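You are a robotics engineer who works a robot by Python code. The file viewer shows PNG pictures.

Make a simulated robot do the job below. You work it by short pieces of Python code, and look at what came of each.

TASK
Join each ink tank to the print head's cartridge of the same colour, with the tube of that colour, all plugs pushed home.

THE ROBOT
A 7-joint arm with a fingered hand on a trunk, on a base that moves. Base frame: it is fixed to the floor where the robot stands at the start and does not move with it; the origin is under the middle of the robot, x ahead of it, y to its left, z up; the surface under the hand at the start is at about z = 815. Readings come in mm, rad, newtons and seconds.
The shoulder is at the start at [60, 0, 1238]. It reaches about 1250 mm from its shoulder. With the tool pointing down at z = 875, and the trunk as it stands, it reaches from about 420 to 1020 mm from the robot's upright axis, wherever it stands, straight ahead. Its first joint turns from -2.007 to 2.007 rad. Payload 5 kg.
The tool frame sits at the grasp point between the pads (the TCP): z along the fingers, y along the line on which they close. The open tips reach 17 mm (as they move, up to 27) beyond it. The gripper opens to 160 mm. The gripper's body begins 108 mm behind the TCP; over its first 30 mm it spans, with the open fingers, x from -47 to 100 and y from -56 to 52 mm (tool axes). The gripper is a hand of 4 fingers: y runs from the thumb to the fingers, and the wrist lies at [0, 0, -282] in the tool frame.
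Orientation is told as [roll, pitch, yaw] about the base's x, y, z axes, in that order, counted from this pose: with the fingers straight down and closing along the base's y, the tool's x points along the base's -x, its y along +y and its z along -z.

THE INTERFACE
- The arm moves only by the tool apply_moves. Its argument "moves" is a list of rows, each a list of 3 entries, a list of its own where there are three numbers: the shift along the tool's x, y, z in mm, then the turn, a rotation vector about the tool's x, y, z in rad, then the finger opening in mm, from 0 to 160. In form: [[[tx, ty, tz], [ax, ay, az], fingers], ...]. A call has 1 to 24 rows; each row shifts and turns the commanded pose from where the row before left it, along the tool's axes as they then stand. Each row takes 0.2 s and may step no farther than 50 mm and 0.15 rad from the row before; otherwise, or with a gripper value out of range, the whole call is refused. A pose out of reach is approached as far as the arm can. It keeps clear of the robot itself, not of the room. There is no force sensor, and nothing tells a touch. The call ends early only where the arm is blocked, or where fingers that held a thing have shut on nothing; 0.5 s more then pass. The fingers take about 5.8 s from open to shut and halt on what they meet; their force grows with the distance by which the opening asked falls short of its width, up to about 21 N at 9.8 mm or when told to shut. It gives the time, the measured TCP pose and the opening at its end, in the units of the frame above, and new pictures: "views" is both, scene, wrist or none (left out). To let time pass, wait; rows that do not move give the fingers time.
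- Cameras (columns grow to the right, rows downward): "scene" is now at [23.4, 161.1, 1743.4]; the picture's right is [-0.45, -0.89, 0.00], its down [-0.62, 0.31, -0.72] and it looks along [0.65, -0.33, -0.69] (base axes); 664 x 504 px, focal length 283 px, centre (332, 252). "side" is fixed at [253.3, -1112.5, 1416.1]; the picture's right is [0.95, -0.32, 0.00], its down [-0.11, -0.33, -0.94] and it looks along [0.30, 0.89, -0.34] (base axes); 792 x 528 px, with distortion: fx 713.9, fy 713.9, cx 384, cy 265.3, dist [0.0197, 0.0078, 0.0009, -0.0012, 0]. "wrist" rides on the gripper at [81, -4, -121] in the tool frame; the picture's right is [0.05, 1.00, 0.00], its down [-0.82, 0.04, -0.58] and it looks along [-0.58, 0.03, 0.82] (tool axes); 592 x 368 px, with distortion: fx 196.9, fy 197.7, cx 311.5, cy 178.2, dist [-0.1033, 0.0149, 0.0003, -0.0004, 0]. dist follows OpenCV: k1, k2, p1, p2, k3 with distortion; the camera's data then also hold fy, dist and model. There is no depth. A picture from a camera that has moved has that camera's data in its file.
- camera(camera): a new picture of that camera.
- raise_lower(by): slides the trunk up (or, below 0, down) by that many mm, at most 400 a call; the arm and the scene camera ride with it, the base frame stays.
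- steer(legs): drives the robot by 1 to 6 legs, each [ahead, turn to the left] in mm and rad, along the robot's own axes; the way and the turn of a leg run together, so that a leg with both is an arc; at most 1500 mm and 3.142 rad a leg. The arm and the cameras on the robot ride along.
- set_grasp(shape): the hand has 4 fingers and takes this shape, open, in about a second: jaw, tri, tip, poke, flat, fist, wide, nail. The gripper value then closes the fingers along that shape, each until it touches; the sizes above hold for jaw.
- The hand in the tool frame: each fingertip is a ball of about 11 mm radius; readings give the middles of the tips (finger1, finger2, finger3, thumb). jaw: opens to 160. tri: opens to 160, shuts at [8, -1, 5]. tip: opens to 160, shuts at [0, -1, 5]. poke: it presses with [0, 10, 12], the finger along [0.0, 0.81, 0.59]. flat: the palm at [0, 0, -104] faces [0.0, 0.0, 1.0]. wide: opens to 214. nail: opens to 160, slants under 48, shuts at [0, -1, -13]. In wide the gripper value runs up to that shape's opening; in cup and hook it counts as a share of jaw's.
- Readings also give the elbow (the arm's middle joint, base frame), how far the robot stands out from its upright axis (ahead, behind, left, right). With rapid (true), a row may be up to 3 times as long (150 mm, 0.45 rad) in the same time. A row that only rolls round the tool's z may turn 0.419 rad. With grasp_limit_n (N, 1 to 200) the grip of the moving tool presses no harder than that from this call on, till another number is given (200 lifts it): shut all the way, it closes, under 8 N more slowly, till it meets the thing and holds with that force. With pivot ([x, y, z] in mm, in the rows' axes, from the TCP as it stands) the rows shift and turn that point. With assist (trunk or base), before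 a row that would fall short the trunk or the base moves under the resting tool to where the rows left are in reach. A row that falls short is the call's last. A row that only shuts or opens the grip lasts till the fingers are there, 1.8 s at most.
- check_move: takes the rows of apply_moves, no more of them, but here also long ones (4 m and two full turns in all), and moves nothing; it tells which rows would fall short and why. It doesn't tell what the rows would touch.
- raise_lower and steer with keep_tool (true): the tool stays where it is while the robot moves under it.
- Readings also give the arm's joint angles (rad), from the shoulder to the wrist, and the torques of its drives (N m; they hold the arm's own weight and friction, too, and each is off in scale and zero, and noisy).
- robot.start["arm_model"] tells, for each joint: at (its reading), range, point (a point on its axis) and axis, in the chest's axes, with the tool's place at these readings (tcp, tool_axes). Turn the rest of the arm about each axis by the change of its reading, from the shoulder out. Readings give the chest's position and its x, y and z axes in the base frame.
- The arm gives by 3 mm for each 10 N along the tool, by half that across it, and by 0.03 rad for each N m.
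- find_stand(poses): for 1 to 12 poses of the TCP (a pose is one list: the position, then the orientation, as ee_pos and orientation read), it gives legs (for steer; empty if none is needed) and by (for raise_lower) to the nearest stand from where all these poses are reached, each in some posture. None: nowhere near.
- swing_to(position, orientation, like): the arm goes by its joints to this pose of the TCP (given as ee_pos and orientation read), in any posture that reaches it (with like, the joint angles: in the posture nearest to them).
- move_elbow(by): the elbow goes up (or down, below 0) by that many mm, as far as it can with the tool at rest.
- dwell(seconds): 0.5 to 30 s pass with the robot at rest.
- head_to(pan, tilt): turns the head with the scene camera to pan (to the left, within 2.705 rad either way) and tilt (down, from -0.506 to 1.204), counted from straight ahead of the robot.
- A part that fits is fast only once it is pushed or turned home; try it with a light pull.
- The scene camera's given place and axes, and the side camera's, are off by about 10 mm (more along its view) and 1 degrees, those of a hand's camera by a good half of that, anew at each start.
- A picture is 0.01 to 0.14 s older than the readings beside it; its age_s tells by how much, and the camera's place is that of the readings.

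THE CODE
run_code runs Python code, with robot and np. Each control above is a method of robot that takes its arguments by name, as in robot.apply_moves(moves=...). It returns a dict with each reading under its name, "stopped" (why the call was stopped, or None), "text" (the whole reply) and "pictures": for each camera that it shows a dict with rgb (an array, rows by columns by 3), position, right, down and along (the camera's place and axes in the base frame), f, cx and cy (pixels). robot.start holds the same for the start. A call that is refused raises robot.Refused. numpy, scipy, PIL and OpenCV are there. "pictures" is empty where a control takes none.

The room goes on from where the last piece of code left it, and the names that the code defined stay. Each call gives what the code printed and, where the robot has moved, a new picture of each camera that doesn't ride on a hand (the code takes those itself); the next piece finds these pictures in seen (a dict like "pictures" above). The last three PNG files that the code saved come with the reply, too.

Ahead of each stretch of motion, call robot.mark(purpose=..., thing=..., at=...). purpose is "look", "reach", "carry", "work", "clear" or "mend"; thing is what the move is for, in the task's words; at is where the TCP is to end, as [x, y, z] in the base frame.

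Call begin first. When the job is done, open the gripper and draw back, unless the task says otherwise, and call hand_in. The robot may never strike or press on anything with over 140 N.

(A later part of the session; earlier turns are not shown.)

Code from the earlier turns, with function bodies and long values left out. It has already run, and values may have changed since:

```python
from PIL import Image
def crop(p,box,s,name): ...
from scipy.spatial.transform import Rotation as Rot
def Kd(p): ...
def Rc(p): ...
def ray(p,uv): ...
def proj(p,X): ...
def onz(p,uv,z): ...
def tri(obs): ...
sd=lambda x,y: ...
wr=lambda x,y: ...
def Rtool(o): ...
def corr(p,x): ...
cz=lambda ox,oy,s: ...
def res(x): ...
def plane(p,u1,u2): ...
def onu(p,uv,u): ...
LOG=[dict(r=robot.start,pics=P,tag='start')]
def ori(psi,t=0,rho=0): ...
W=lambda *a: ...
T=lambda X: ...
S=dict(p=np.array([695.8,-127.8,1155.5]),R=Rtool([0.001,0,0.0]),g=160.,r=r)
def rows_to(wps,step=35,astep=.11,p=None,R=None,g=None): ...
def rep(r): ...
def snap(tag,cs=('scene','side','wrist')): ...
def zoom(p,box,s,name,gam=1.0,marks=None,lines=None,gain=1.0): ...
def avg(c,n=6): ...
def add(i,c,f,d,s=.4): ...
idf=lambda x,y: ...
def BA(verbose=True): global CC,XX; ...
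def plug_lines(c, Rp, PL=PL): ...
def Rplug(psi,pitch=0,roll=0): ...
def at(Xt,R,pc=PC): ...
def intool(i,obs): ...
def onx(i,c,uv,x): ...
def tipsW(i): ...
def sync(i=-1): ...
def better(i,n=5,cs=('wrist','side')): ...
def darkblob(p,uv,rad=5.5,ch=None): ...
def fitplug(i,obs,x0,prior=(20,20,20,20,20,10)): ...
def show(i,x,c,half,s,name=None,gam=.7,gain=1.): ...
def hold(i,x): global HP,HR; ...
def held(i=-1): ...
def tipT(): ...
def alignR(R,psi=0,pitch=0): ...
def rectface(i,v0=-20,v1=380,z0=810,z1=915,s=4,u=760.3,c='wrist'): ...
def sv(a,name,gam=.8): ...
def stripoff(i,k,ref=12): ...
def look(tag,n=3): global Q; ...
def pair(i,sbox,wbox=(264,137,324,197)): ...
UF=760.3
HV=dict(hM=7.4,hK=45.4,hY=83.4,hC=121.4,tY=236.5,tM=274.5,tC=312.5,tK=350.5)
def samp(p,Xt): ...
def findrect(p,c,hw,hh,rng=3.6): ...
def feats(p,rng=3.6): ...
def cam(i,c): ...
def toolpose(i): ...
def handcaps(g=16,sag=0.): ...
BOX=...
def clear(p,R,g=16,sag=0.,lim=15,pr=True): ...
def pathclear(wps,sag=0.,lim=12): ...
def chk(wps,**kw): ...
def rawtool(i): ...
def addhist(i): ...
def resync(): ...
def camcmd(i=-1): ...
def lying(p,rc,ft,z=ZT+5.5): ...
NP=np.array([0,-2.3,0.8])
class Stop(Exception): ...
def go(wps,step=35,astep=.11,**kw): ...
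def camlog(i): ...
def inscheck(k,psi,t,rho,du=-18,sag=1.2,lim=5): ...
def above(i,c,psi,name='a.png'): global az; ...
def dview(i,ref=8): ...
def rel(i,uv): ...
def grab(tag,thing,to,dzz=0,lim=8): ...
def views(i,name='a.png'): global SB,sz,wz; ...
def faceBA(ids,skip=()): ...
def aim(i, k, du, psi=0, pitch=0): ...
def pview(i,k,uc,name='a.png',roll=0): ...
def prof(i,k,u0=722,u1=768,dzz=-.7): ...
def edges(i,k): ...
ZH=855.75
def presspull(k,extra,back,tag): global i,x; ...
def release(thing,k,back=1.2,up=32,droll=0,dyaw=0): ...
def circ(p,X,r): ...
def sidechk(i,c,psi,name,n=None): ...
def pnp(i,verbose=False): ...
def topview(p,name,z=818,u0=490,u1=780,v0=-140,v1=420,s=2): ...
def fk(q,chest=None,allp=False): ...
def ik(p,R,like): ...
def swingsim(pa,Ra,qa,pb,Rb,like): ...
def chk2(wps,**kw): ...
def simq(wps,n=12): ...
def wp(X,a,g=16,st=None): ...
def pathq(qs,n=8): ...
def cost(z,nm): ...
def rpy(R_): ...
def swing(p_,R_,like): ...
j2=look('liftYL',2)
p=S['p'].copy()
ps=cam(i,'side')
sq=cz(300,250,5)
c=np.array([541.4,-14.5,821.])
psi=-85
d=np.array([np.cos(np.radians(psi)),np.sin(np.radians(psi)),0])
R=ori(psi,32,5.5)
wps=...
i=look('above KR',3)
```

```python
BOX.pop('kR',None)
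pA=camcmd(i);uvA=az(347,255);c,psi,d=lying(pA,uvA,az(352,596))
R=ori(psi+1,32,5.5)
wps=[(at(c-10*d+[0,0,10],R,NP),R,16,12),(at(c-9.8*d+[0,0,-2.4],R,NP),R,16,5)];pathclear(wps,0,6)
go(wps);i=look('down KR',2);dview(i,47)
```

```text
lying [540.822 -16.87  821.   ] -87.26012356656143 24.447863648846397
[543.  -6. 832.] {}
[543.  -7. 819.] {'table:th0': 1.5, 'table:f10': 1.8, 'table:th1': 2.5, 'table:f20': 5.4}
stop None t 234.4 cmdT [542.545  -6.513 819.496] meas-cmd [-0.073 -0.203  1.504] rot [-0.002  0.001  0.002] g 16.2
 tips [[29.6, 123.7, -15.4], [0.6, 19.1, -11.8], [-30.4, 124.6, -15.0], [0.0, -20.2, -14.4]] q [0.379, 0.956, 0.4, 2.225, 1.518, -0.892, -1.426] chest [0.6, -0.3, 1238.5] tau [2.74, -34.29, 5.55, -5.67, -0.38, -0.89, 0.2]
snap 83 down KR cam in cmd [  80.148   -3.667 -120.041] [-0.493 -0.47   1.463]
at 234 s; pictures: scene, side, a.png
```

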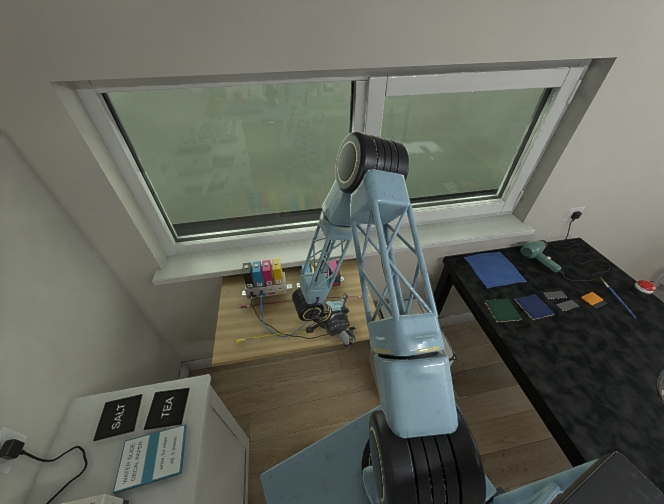

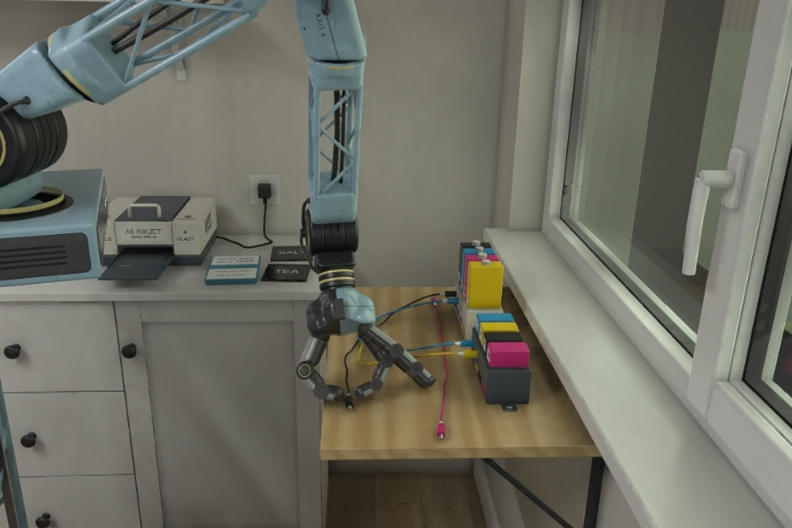

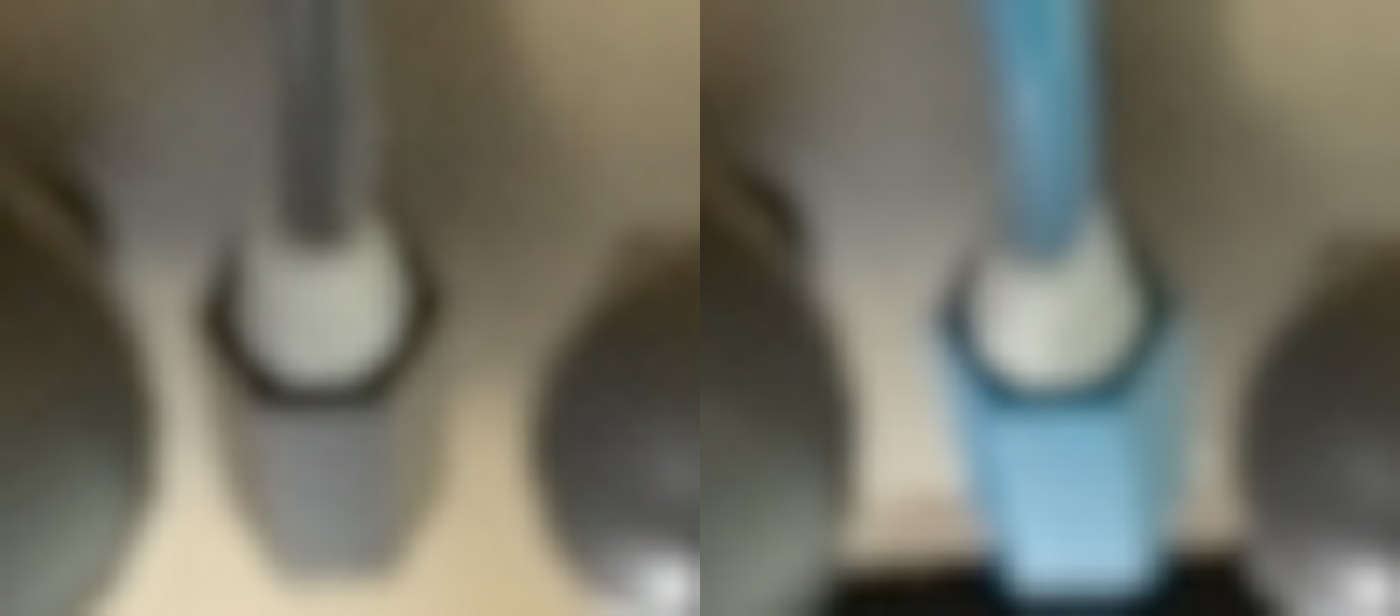

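```python
def grab(tag,thing,to,dzz=0,dy=0,lim=8,lift=(0,0,18)):
    p=S['p']+[0,0,dzz]+dy*S['R'][:,1]*[1,1,0]
    r=go([(p,None,None),(p,None,0),(p,None,0)][0 if dzz or dy else 1:],grasp_limit_n=lim)
    j1=look('shut'+tag,1)
    robot.mark(purpose='carry',thing=thing,at=list(W(to)))
    r=go([(S['p']+W(*lift),None,0,6)])
    j2=look('lift'+tag,1);dview(j1,j2)
grab('KR','black tube plug',[714,HV['hK'],853],-.9,-.7)
wps=[wp([565,-8,875],(-72,34,10),0,14),wp([650,15,890],(-32,36,24),0,20),wp([698,40,868],(-8,33,34),0,14),wp([714,HV['hK']+2,852.5],(-1,32,37),0,9)]
pathclear(wps,1.3,15);print(chk2(wps));simq(wps)
```

```text
stop None t 236.1 cmdT [541.85   -6.559 818.596] meas-cmd [ 2.243 -0.001  1.004] rot [ 0.002 -0.009 -0.001] g 5.0
 tips [[29.5, 118.1, -8.1], [0.3, 11.7, -11.5], [-29.5, 112.0, -5.0], [-0.6, -17.0, -14.1]] q [0.379, 0.955, 0.398, 2.231, 1.504, -0.888, -1.407] chest [0.5, -0.1, 1238.5] tau [3.38, -32.83, 5.13, -3.55, 0.3, -0.6, 0.11]
snap 84 shutKR cam in cmd [  80.724   -2.73  -121.124] [-0.497 -0.461  1.472]
stop None t 237.2 cmdT [541.85   -6.559 836.596] meas-cmd [0.36  0.392 1.504] rot [-0.003 -0.001  0.002] g 4.0
 tips [[29.4, 102.4, 0.3], [-0.8, 12.6, -11.3], [-29.3, 101.0, 2.1], [-0.3, -15.8, -13.5]] q [0.386, 0.916, 0.41, 2.243, 1.546, -0.888, -1.45] chest [0.5, -0.2, 1238.5] tau [3.55, -34.44, 4.13, -6.96, -0.18, -1.23, 0.21]
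snap 85 liftKR cam in cmd [  79.96    -3.155 -120.813] [-0.493 -0.467  1.464]
[567.  -7. 876.] {'table:f10': 3.9}
[651.  17. 892.] {}
[698.  42. 870.] {}
[714.  48. 854.] {'table:th1': 14.6, 'table:th0': 14.6}
every row is in reach
    [ 0.24  0.79  0.24  2.34  1.31 -0.77 -1.38] 0.0
    [ 0.48  0.8   0.23  2.41  0.18 -0.81 -1.15] 0.0
    [ 0.76  0.92  0.33  2.22 -0.65 -0.6  -0.94] 0.0
    [ 0.77  0.97  0.3   2.11 -1.   -0.57 -0.7 ] 0.0
at 237 s; pictures: scene, side, a.png
```

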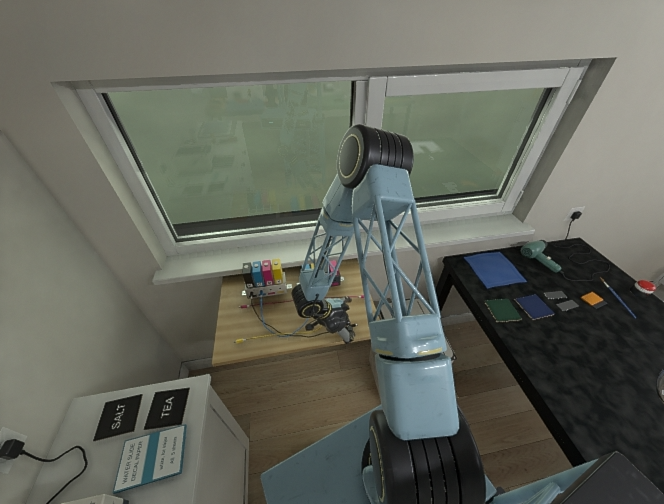

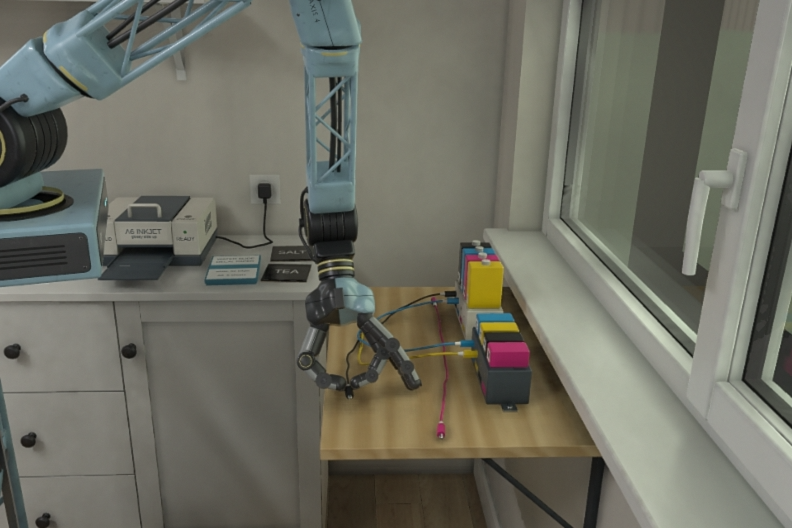

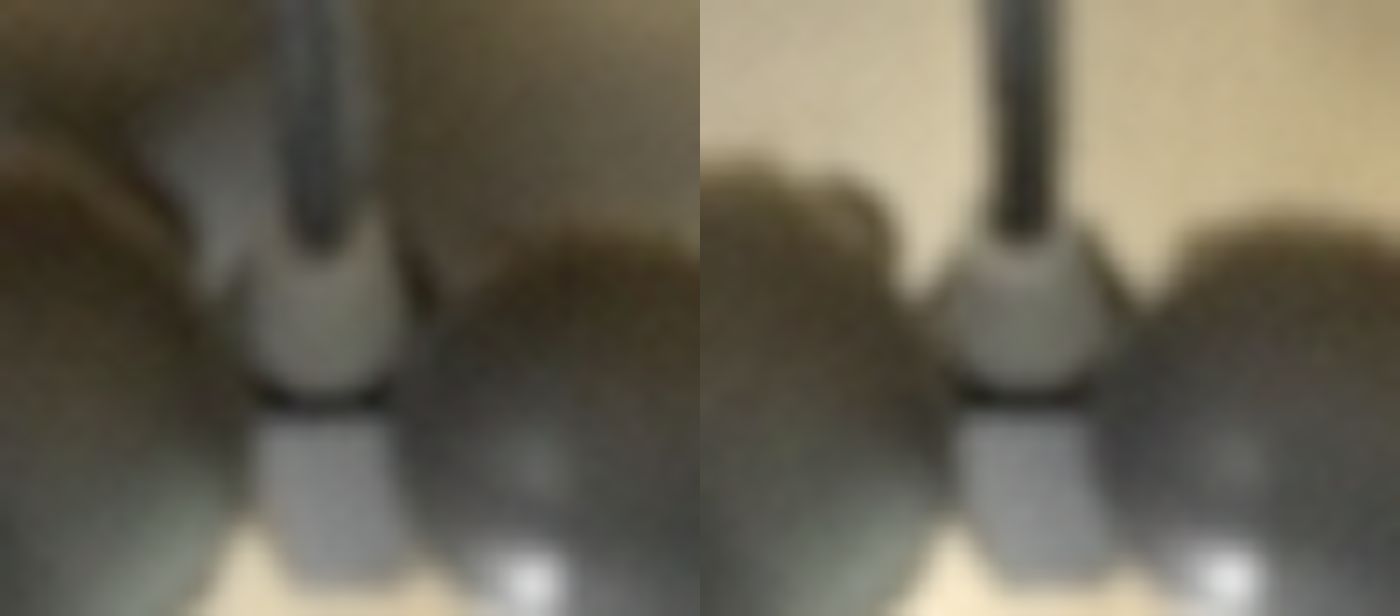

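```python
wps=[wp([565,-8,858],(-72,35,14),0,12),wp([650,15,866],(-32,37,28),0,20),wp([698,40,860],(-8,33,35),0,14),wp([714,HV['hK']+2,852.5],(-1,32,37),0,9)]
pathclear(wps,1.3,12);print(chk2(wps))
go(wps,grasp_limit_n=10)
i=look('preKH',6);addhist(i);resync();pnp(i,True);views(i)
zoom(cam(i,'side'),(300,250,520,460),5,'b.png',.8,gain=1.2);zoom(LOG[i]['pics']['wrist'],(0,0,592,368),2,'c.png',.8,gain=1.2);
```

```text
[567.  -7. 859.] {'table:f10': 3.0}
[651.  17. 868.] {}
[698.  42. 862.] {}
[714.  48. 854.] {}
every row is in reach
stop None t 241.3 cmdT [713.601  48.036 854.426] meas-cmd [0.204 1.09  0.774] rot [-0.001  0.006 -0.003] g 4.0
 tips [[29.8, 93.4, 4.9], [-0.8, 12.6, -11.3], [-30.1, 94.6, 4.2], [-0.2, -15.8, -14.3]] q [1.03, 1.077, 0.609, 2.108, -0.791, -0.349, -1.073] chest [-0.2, -0.3, 1237.3] tau [3.88, -35.95, 10.78, -7.41, -0.36, -1.23, 0.36]
snap 86 preKH cam in cmd [  79.782   -3.09  -121.069] [-0.486 -0.469  1.468]
resync [0.1   0.089 0.143] [-0.001  0.001  0.   ] rms 0.67
pnp 86 11 rms px 0.1 cam [589.097  16.999 910.95 ] [-0.101  2.192 -0.328  0.003  0.002 -0.   ]
{'lhM': [0.01, 0.03], 'lhK': [0.11, -0.05], 'shY': [0.09, -0.12], 'lhC': [-0.06, 0.28], 'ltM': [-0.02, 0.02], 'ltC': [-0.06, 0.02], 'shC': [-0.26, -0.01], 'stY': [0.01, -0.1], 'stM': [0.01, 0.02], 'stK': [0.04, 0.07], 'ltK': [0.07, -0.09]}
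NP [715.314  45.655 854.619] cmd [714.099  46.688 852.643]
at 241 s; pictures: scene, side, a.png, b.png, c.png
```

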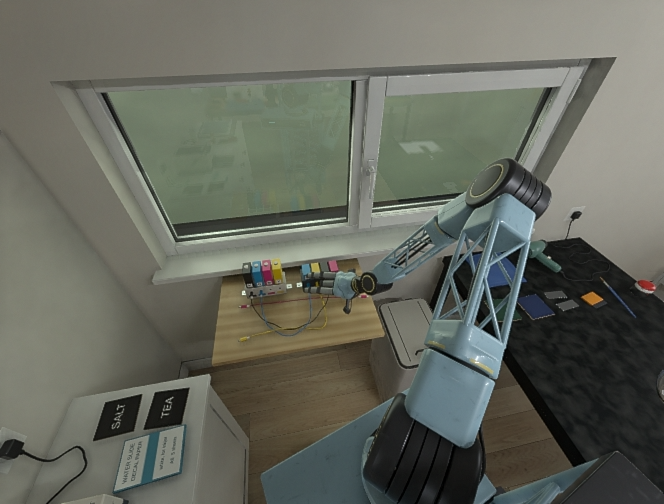

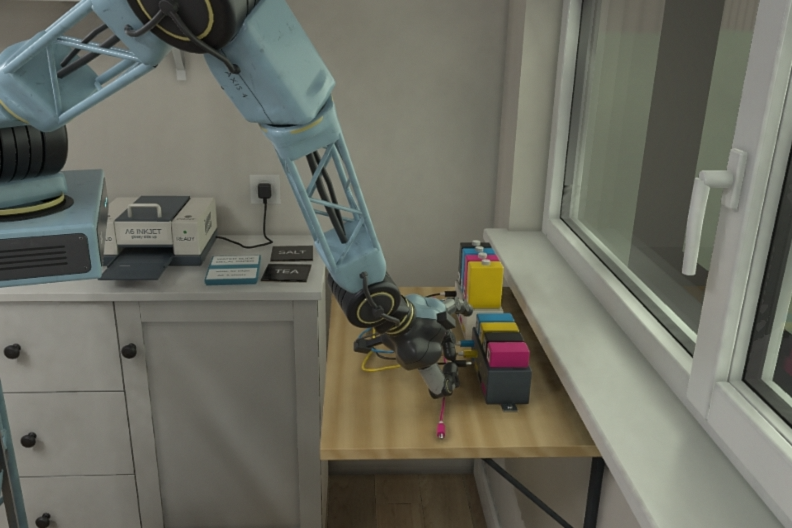

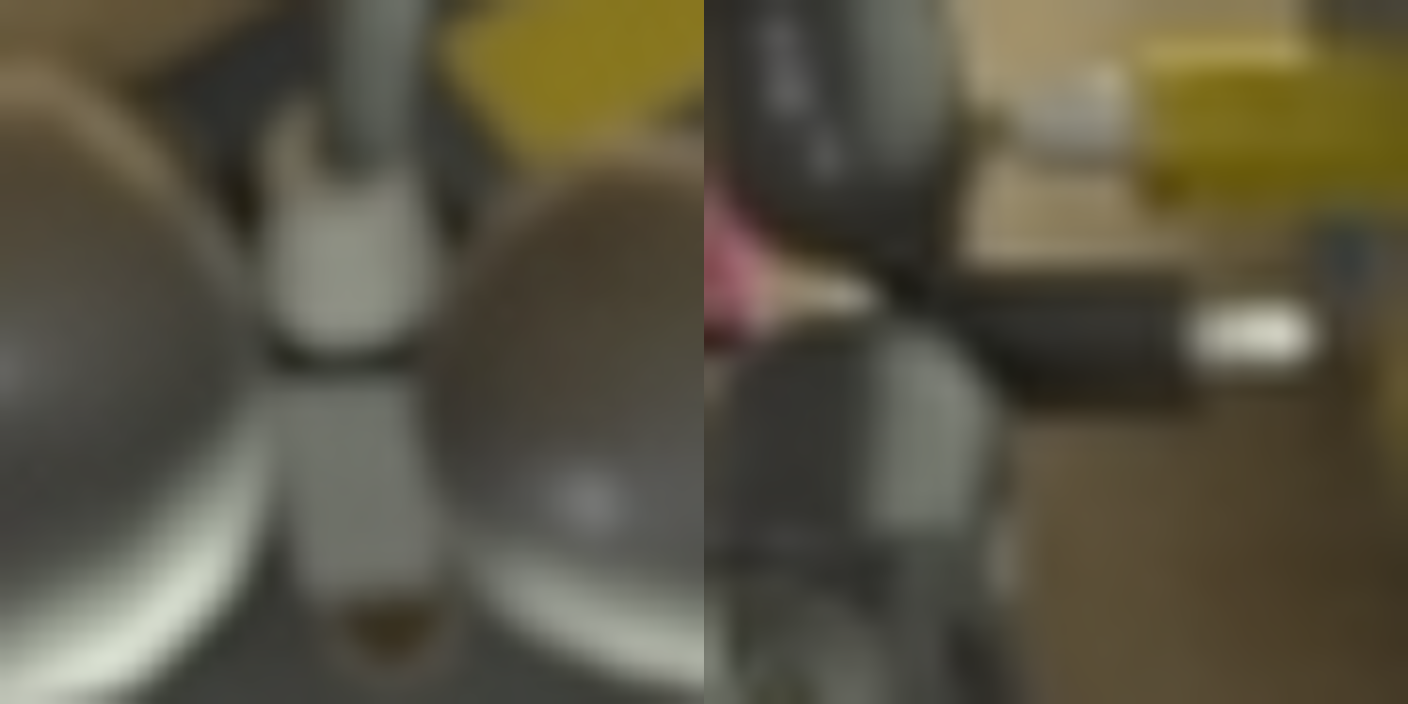

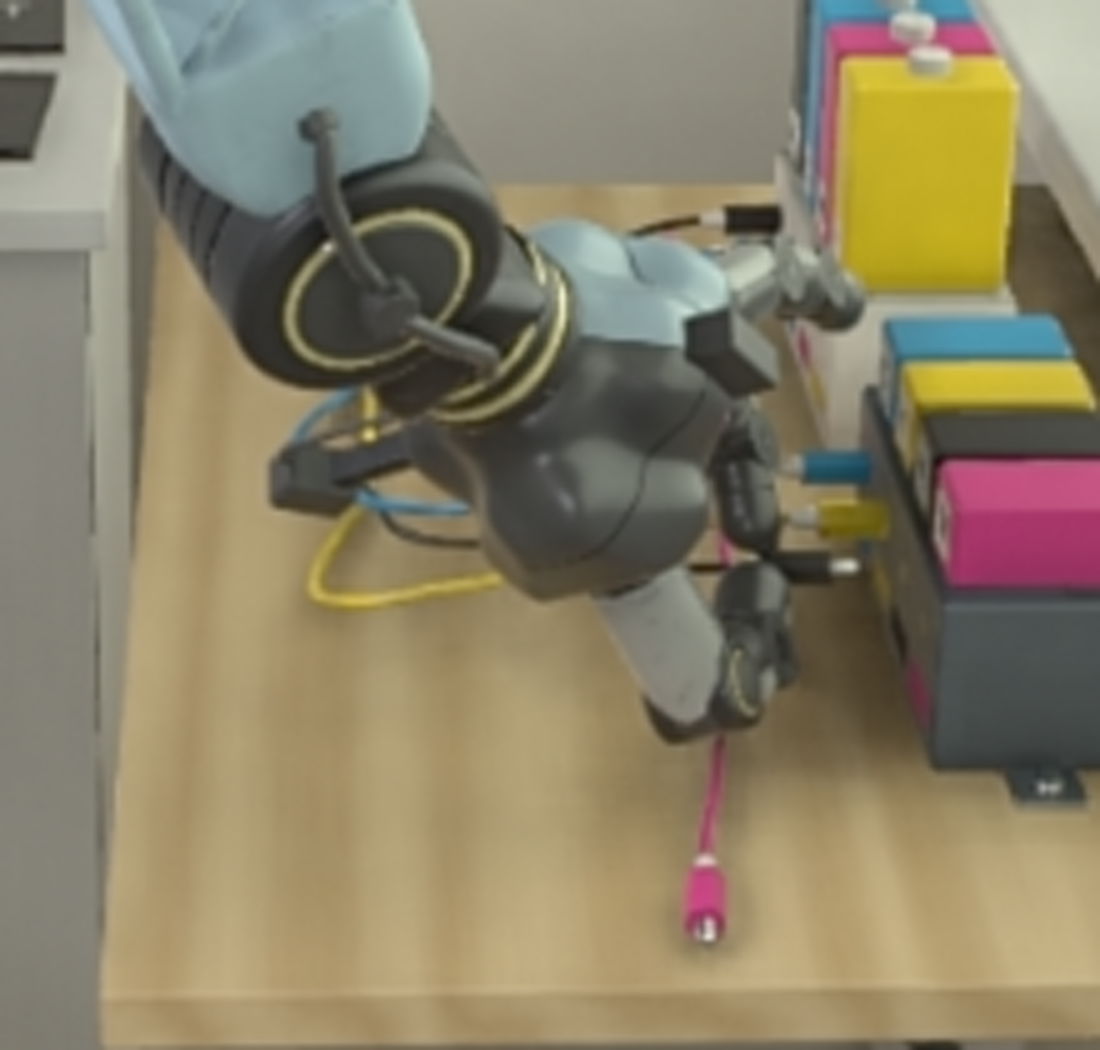

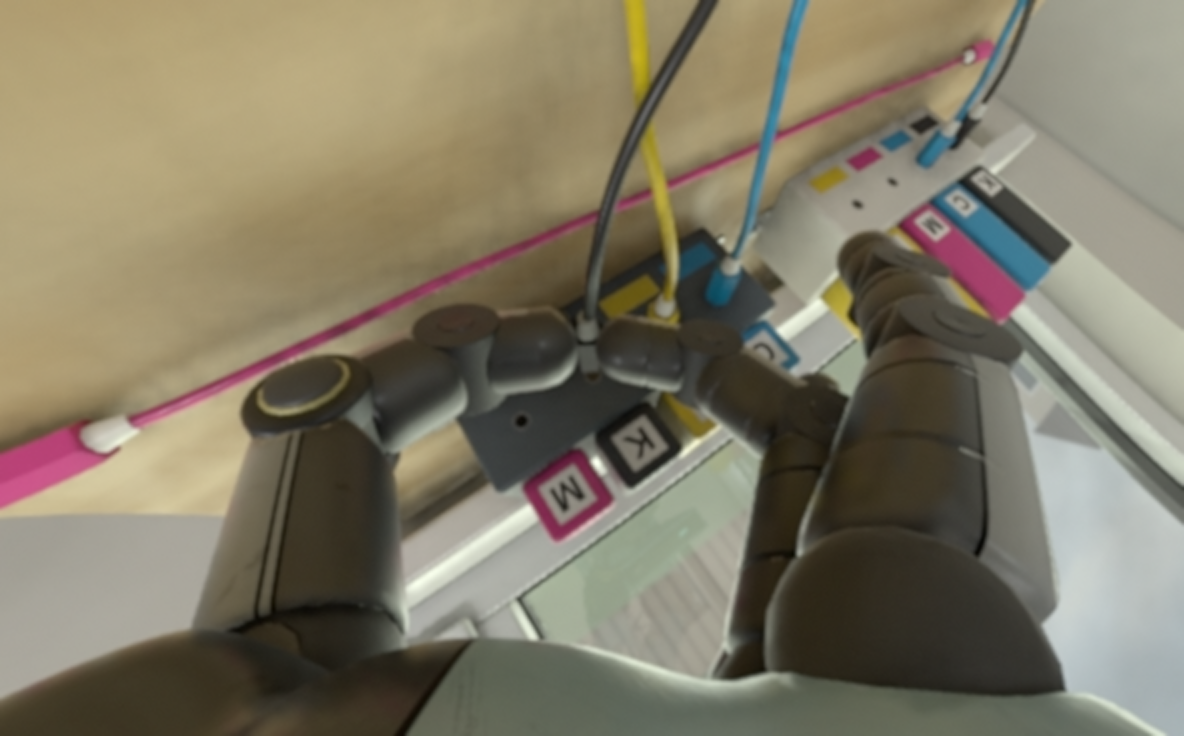

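```python
x=fitplug(i,[('wrist','rtop',wz(342,376),.3),('wrist','rc',wz(346,272),(.4,.8)),('wrist','ftop',wz(371,600),(.4,.3)),('wrist','col',wz(338,165),(.5,1)),('side','fc',np.array(sz(1195,341))-[0,.3],.3),('side','tip',np.array(sz(1315,340))-[0,.3],(.5,.3))],[724,45,856,0,0,35],prior=(20,20,20,20,20,3))
Image.fromarray(np.hstack([show(i,x,'wrist',22,16,gain=1.9),show(i,x,'side',16,22,gain=1.5)])).save('a.png')
k='hK';hold(i,x);p1,Ri=aim(i,k,-4);print(T(p1-S['p']),np.degrees(T(Rot.from_matrix(Ri@S['R'].T).as_rotvec())))
pathclear([(p1,Ri,0),(p1+W(18,0,0),Ri,0)],1.4,12)
```

```text
plug [723.022  43.543 857.694  -1.903   1.968  34.414] tip [743.998  42.846 858.415] res [ 0.3  0.5  0.  -0.7 -0.6 -0.3 -0.3 -0.6  0.2 -0.3  0.1 -0.5]
wrist (np.int64(272), np.int64(151), np.int64(316), np.int64(195)) 16
side (np.int64(443), np.int64(347), np.int64(475), np.int64(379)) 22
[12.13   0.786 -1.663] [0.    1.968 1.902]
[726.  49. 853.] {'cart:f30': 2.7}
[744.  49. 853.] {'cart:f30': 0.4, 'hYp:f20': 11.2, 'head:th0': 11.3, 'head:f20': 11.8}
at 241 s; pictures: a.png
```

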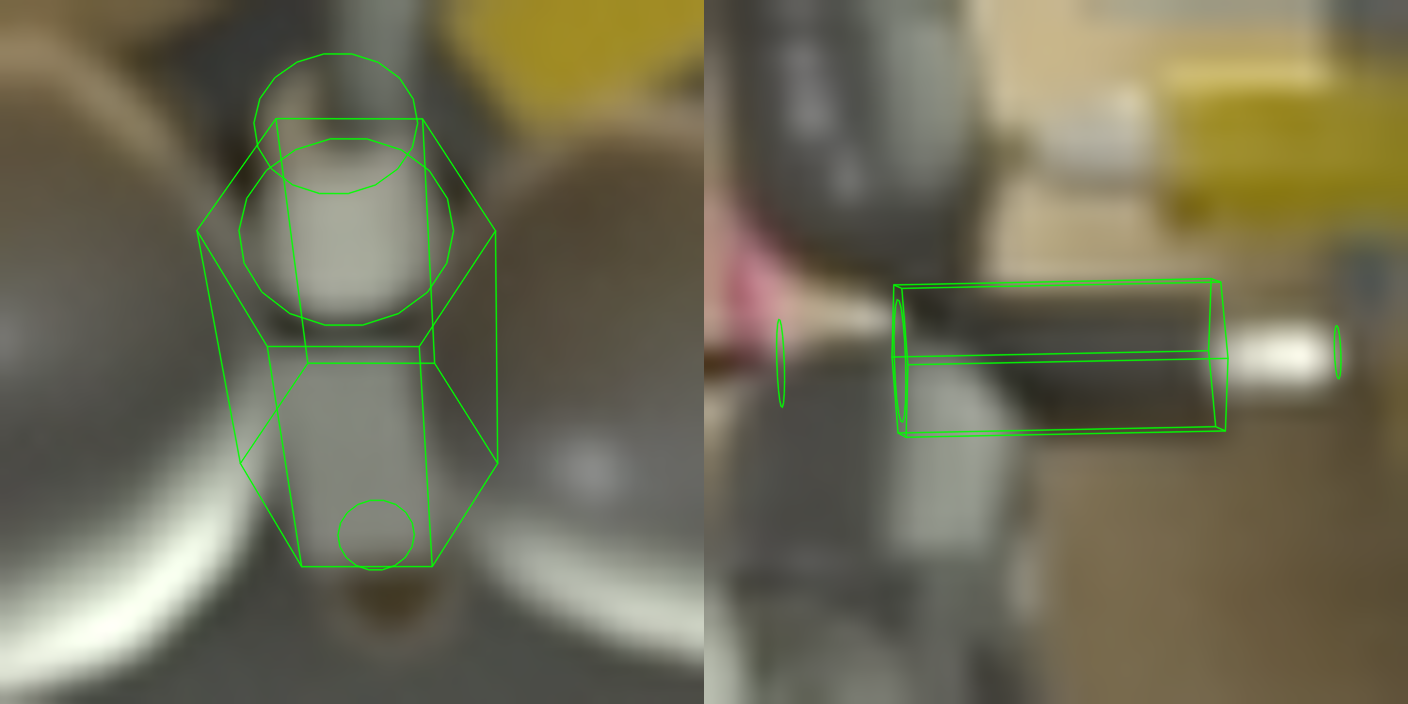

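```python
def aim(i,k,du,psi=0,pitch=0,droll=0):
    tp,tR=toolpose(i);Ri=Rot.from_rotvec(Rplug(psi,pitch)[:,0]*np.radians(droll)).as_matrix()@alignR(tR,psi,pitch);pt=at([UF+du,HV[k],ZH],Ri,tipT())
    return S['p']+(pt-tp),Ri@tR.T@S['R']
p1,Ri=aim(i,k,-4,0,.3,4.5)
robot.mark(purpose='work',thing='black plug into print head cartridge K',at=list(p1+W(14,0,0)))
wps=[(p1,Ri,0,4),(p1+W(8,0,0),Ri,0,2)];pathclear(wps+[(p1+W(18,0,0),Ri,0)],1.47,10)
go(wps,grasp_limit_n=11)
i=look('pushKH1',4);pnp(i);x=held(i);tp,tR=toolpose(i);print(x,edges(i,k),T(tp-S['p']));pview(i,k,742,roll=x[5])
```

```text
[726.  49. 853.] {'cart:f30': 6.1}
[734.  49. 853.] {'cart:f30': 4.4}
[744.  49. 853.] {'cart:f30': 4.4}
stop None t 243.4 cmdT [733.835  48.969 853.013] meas-cmd [-1.208 -0.86  -0.013] rot [0.001 0.004 0.001] g 4.4
 tips [[29.5, 96.8, 3.9], [-0.7, 12.4, -11.9], [-30.4, 96.7, 2.9], [-0.2, -15.8, -14.3]] q [1.182, 1.223, 0.787, 2.018, -0.983, -0.154, -0.993] chest [-0.5, -0.7, 1237.3] tau [4.75, -37.76, 16.05, -7.8, -0.16, -2.08, 0.27]
snap 87 pushKH1 cam in cmd [  81.349   -5.482 -124.02 ] [-0.489 -0.464  1.469]
pnp 87 9 rms px 0.05 cam [609.614   9.109 908.955] [ 1.359 -0.089  1.132 -0.001  0.001 -0.001]
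[741.129  44.761 855.017   0.052   0.509  39.038] (np.float64(752.5), np.float64(735.8)) [-0.949 -0.874  1.33 ]
wrist (np.int64(272), np.int64(152), np.int64(316), np.int64(196)) 16
side (np.int64(454), np.int64(347), np.int64(486), np.int64(379)) 22
at 243 s; pictures: scene, side, a.png
```

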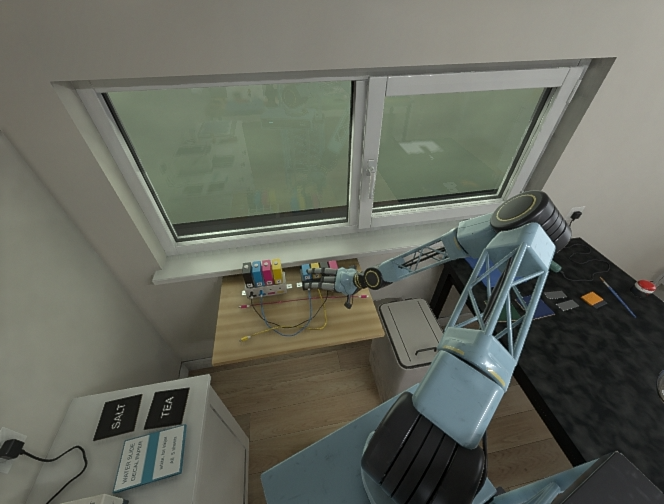

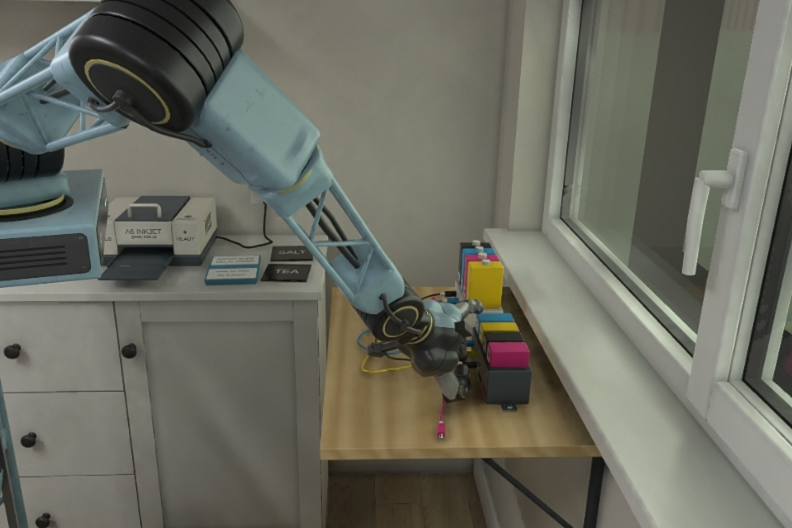

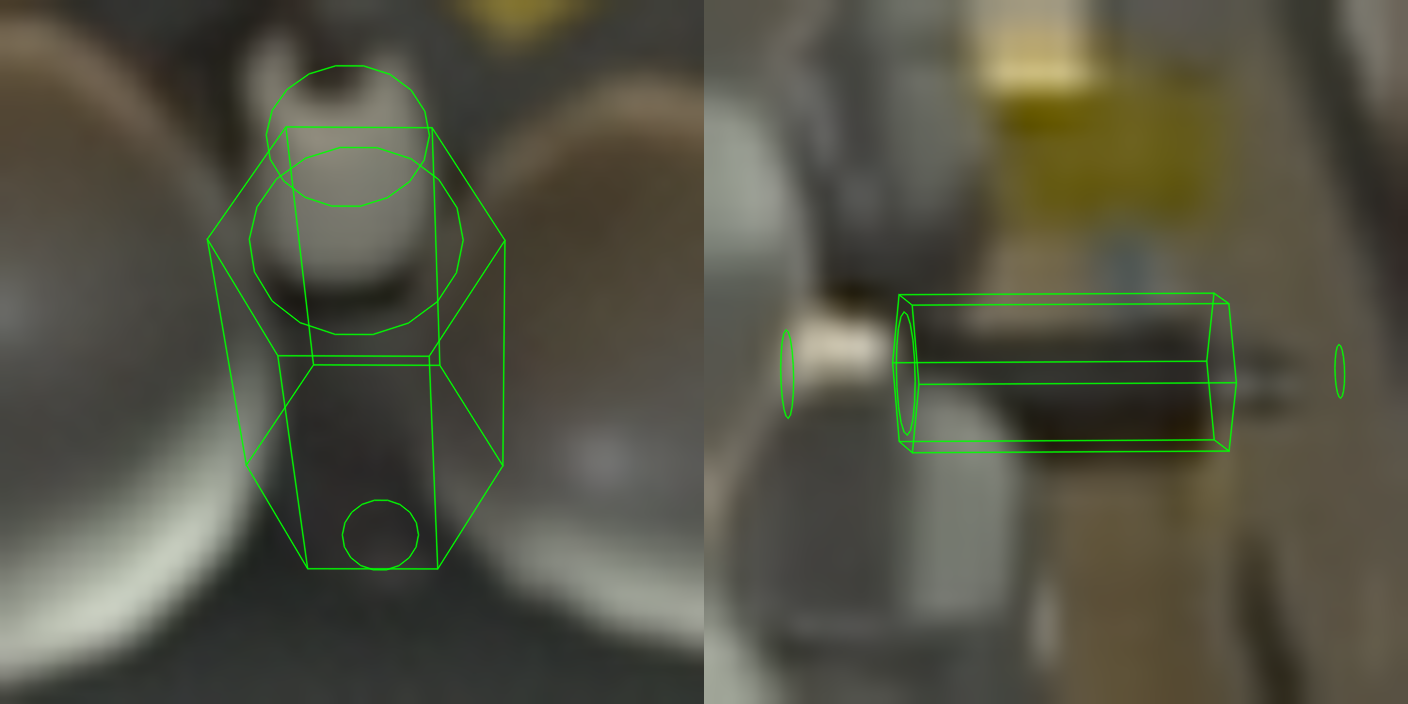

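```python
p=S['p'].copy()
go([(p+W(0,0,1.1),None,0,.55),(p+W(5.5,0,1.1),None,0,1.9)],grasp_limit_n=200)
i=look('pushKH2',4);pnp(i);x=held(i);tp,tR=toolpose(i);print(x,edges(i,k),T(tp-S['p']));pview(i,k,744,roll=x[5])
```

```text
stop None t 244.7 cmdT [739.335  48.969 854.113] meas-cmd [-2.052 -0.764  0.487] rot [0.002 0.006 0.001] g 2.7
 tips [[30.1, 94.4, 4.2], [0.2, 11.3, -11.2], [-30.1, 94.8, 5.1], [-0.1, -16.5, -13.4]] q [1.183, 1.229, 0.798, 2.009, -0.988, -0.138, -0.99] chest [0.3, 0.1, 1237.8] tau [4.34, -38.19, 18.97, -11.79, -0.15, -3.12, 0.27]
snap 88 pushKH2 cam in cmd [  83.775   -4.885 -122.958] [-0.488 -0.462  1.47 ]
pnp 88 11 rms px 0.08 cam [613.505   8.232 908.994] [-0.644  1.56   0.227 -0.004  0.007 -0.004]
[745.112  44.482 855.682   0.3     0.775  39.064] (np.float64(756.0), np.float64(730.5)) [-2.478 -1.189  0.859]
wrist (np.int64(272), np.int64(150), np.int64(316), np.int64(194)) 16
side (np.int64(455), np.int64(347), np.int64(487), np.int64(379)) 22
at 245 s; pictures: scene, side, a.png
```

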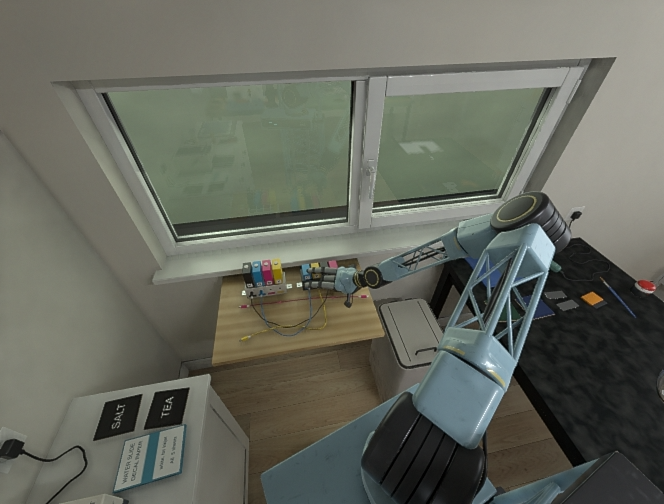

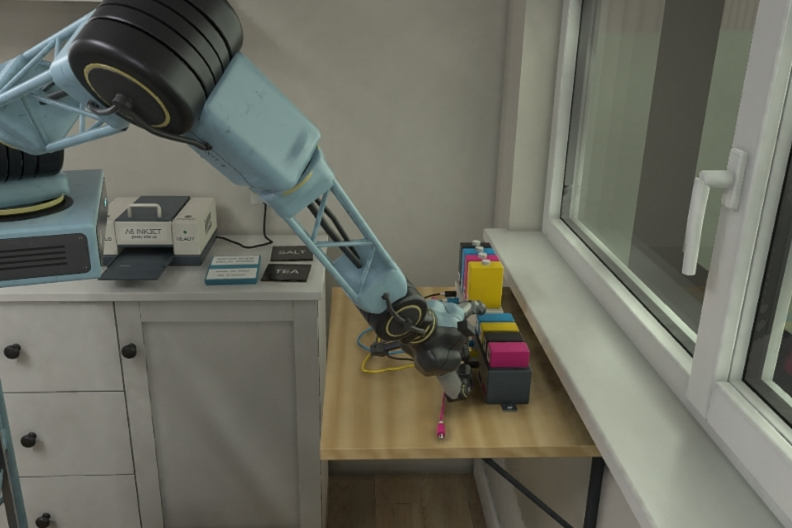

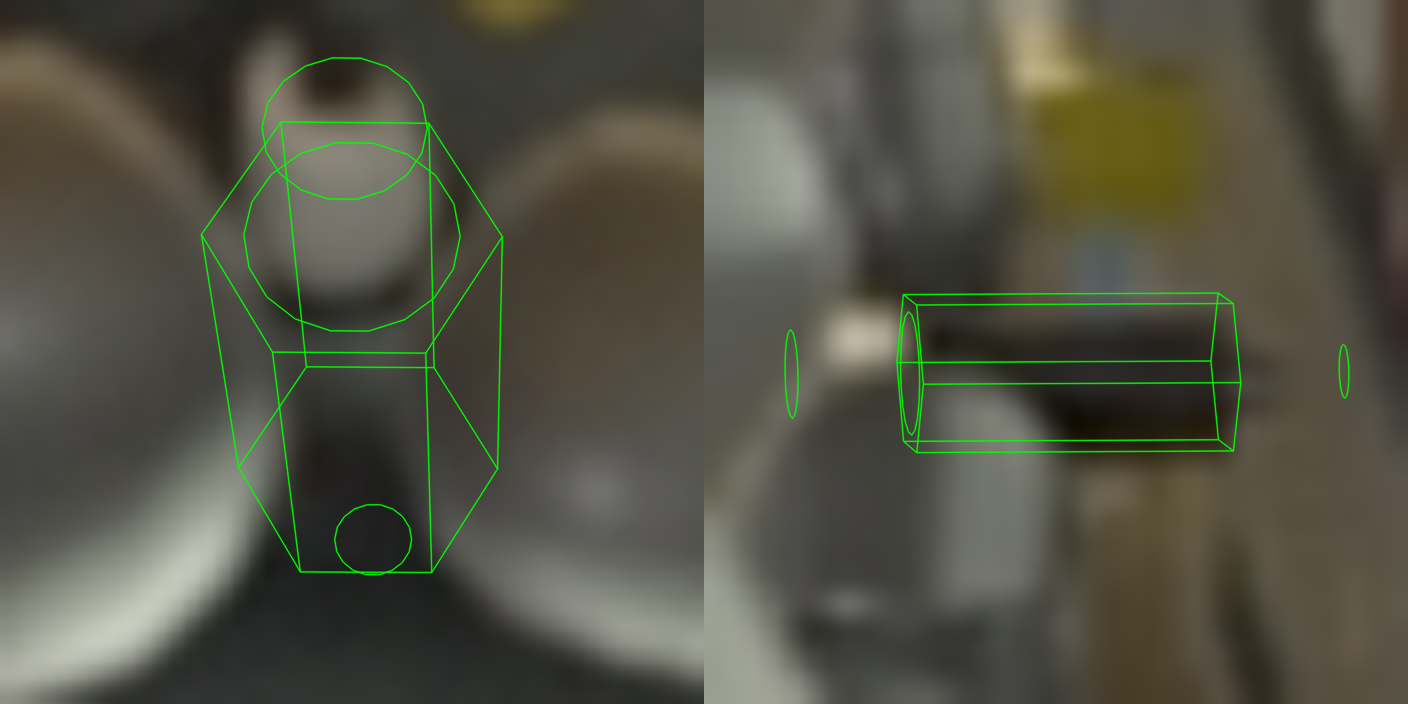

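```python
p=S['p'].copy()
go([(p+W(7,-.4,1.1),None,0,1.8)],grasp_limit_n=200)
i=look('pushKH3',4);pnp(i);x=held(i);tp,tR=toolpose(i);print(x,edges(i,k),T(tp-S['p']));pview(i,k,748.3,roll=x[5])
```

```text
stop None t 245.9 cmdT [746.335  48.569 855.213] meas-cmd [-2.06  -0.426 -0.113] rot [0.001 0.004 0.001] g 2.7
 tips [[30.1, 94.4, 4.2], [0.2, 11.3, -11.2], [-30.2, 94.2, 3.9], [-0.1, -16.5, -13.4]] q [1.189, 1.239, 0.813, 1.991, -0.995, -0.117, -0.984] chest [0.3, 0.1, 1237.8] tau [3.31, -37.52, 19.75, -10.58, -0.29, -2.73, 0.29]
snap 89 pushKH3 cam in cmd [  82.586   -5.165 -123.945] [-0.49  -0.465  1.469]
pnp 89 10 rms px 0.06 cam [620.477   8.122 911.728] [ 0.968  0.999 -0.049  0.001 -0.    -0.001]
[751.911  43.709 857.551   0.032   0.411  39.016] (np.float64(759.6), np.float64(741.1)) [-2.668 -1.523  1.677]
wrist (np.int64(271), np.int64(146), np.int64(315), np.int64(190)) 16
side (np.int64(458), np.int64(347), np.int64(490), np.int64(379)) 22
at 246 s; pictures: scene, side, a.png
```

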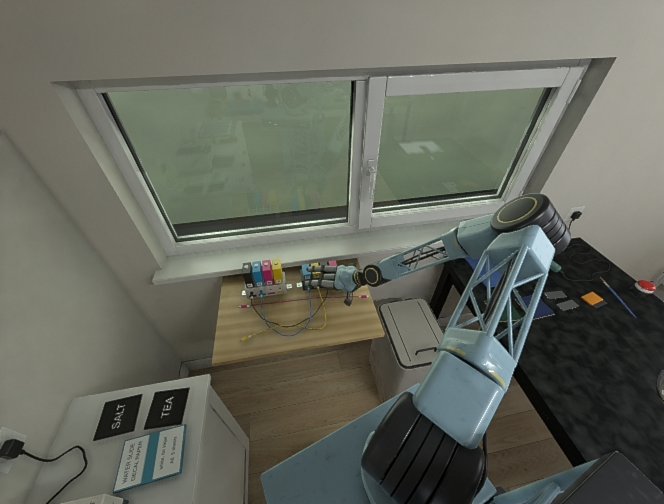

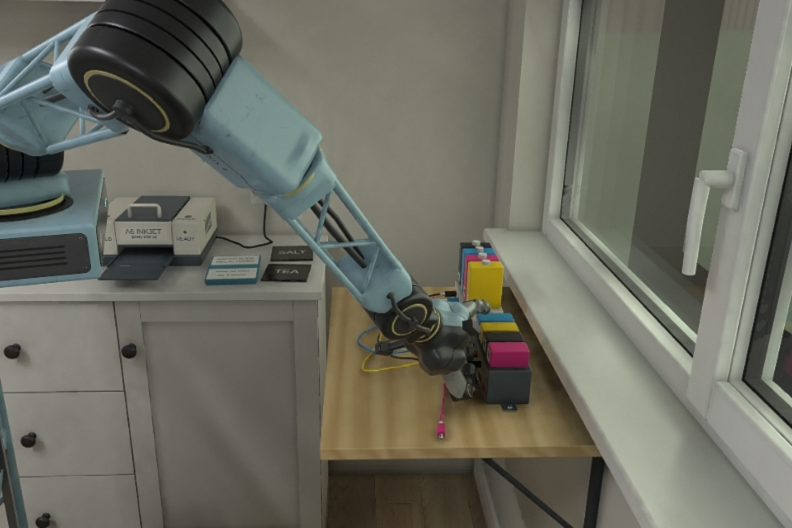

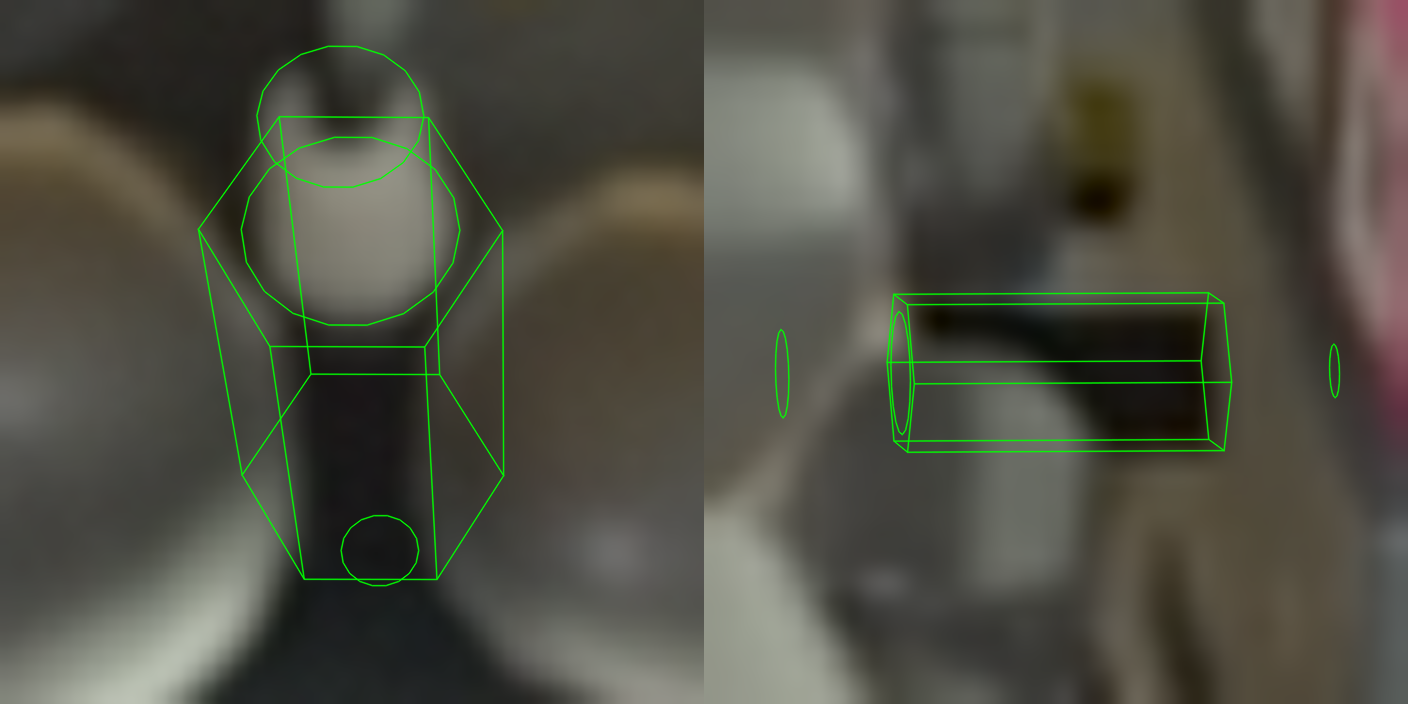

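```python
presspull('hK',2.5,3.0,'pullKH');tp,tR=toolpose(i);print(T(tp-S['p']))
clear(S['p']+W(.5,0,0),S['R'],16,0)
```

```text
stop None t 247.3 cmdT [743.335  48.569 855.213] meas-cmd [ 3.442 -1.16   1.187] rot [ 0.003 -0.001 -0.   ] g 2.4
 tips [[29.6, 94.1, 3.7], [0.2, 11.3, -11.2], [-30.1, 94.1, 4.8], [-0.1, -16.5, -13.4]] q [1.185, 1.239, 0.812, 1.99, -0.995, -0.122, -0.984] chest [0.9, 0.5, 1238.2] tau [3.09, -34.47, 15.98, -2.02, -0.44, -0.39, 0.31]
snap 90 pullKH cam in cmd [  76.323   -5.216 -120.713] [-0.493 -0.466  1.467]
pnp 90 12 rms px 0.05 cam [623.678   8.192 911.478] [ 0.974  0.129 -0.542 -0.002 -0.     0.   ]
[755.468  43.512 857.994  -0.093   0.707  39.037] moved 3.556586036308886 (np.float64(759.5), np.float64(735.6))
wrist (np.int64(271), np.int64(143), np.int64(315), np.int64(187)) 16
side (np.int64(458), np.int64(347), np.int64(490), np.int64(379)) 22
[ 3.9   -1.702  2.079]
{'table:th1': 8.6, 'table:th0': 8.6, 'head:th0': 11.3, 'head:f20': 11.9, 'head:th1': 12.7, 'hYp:f20': 13.5}
at 247 s; pictures: scene, side, a.png
```

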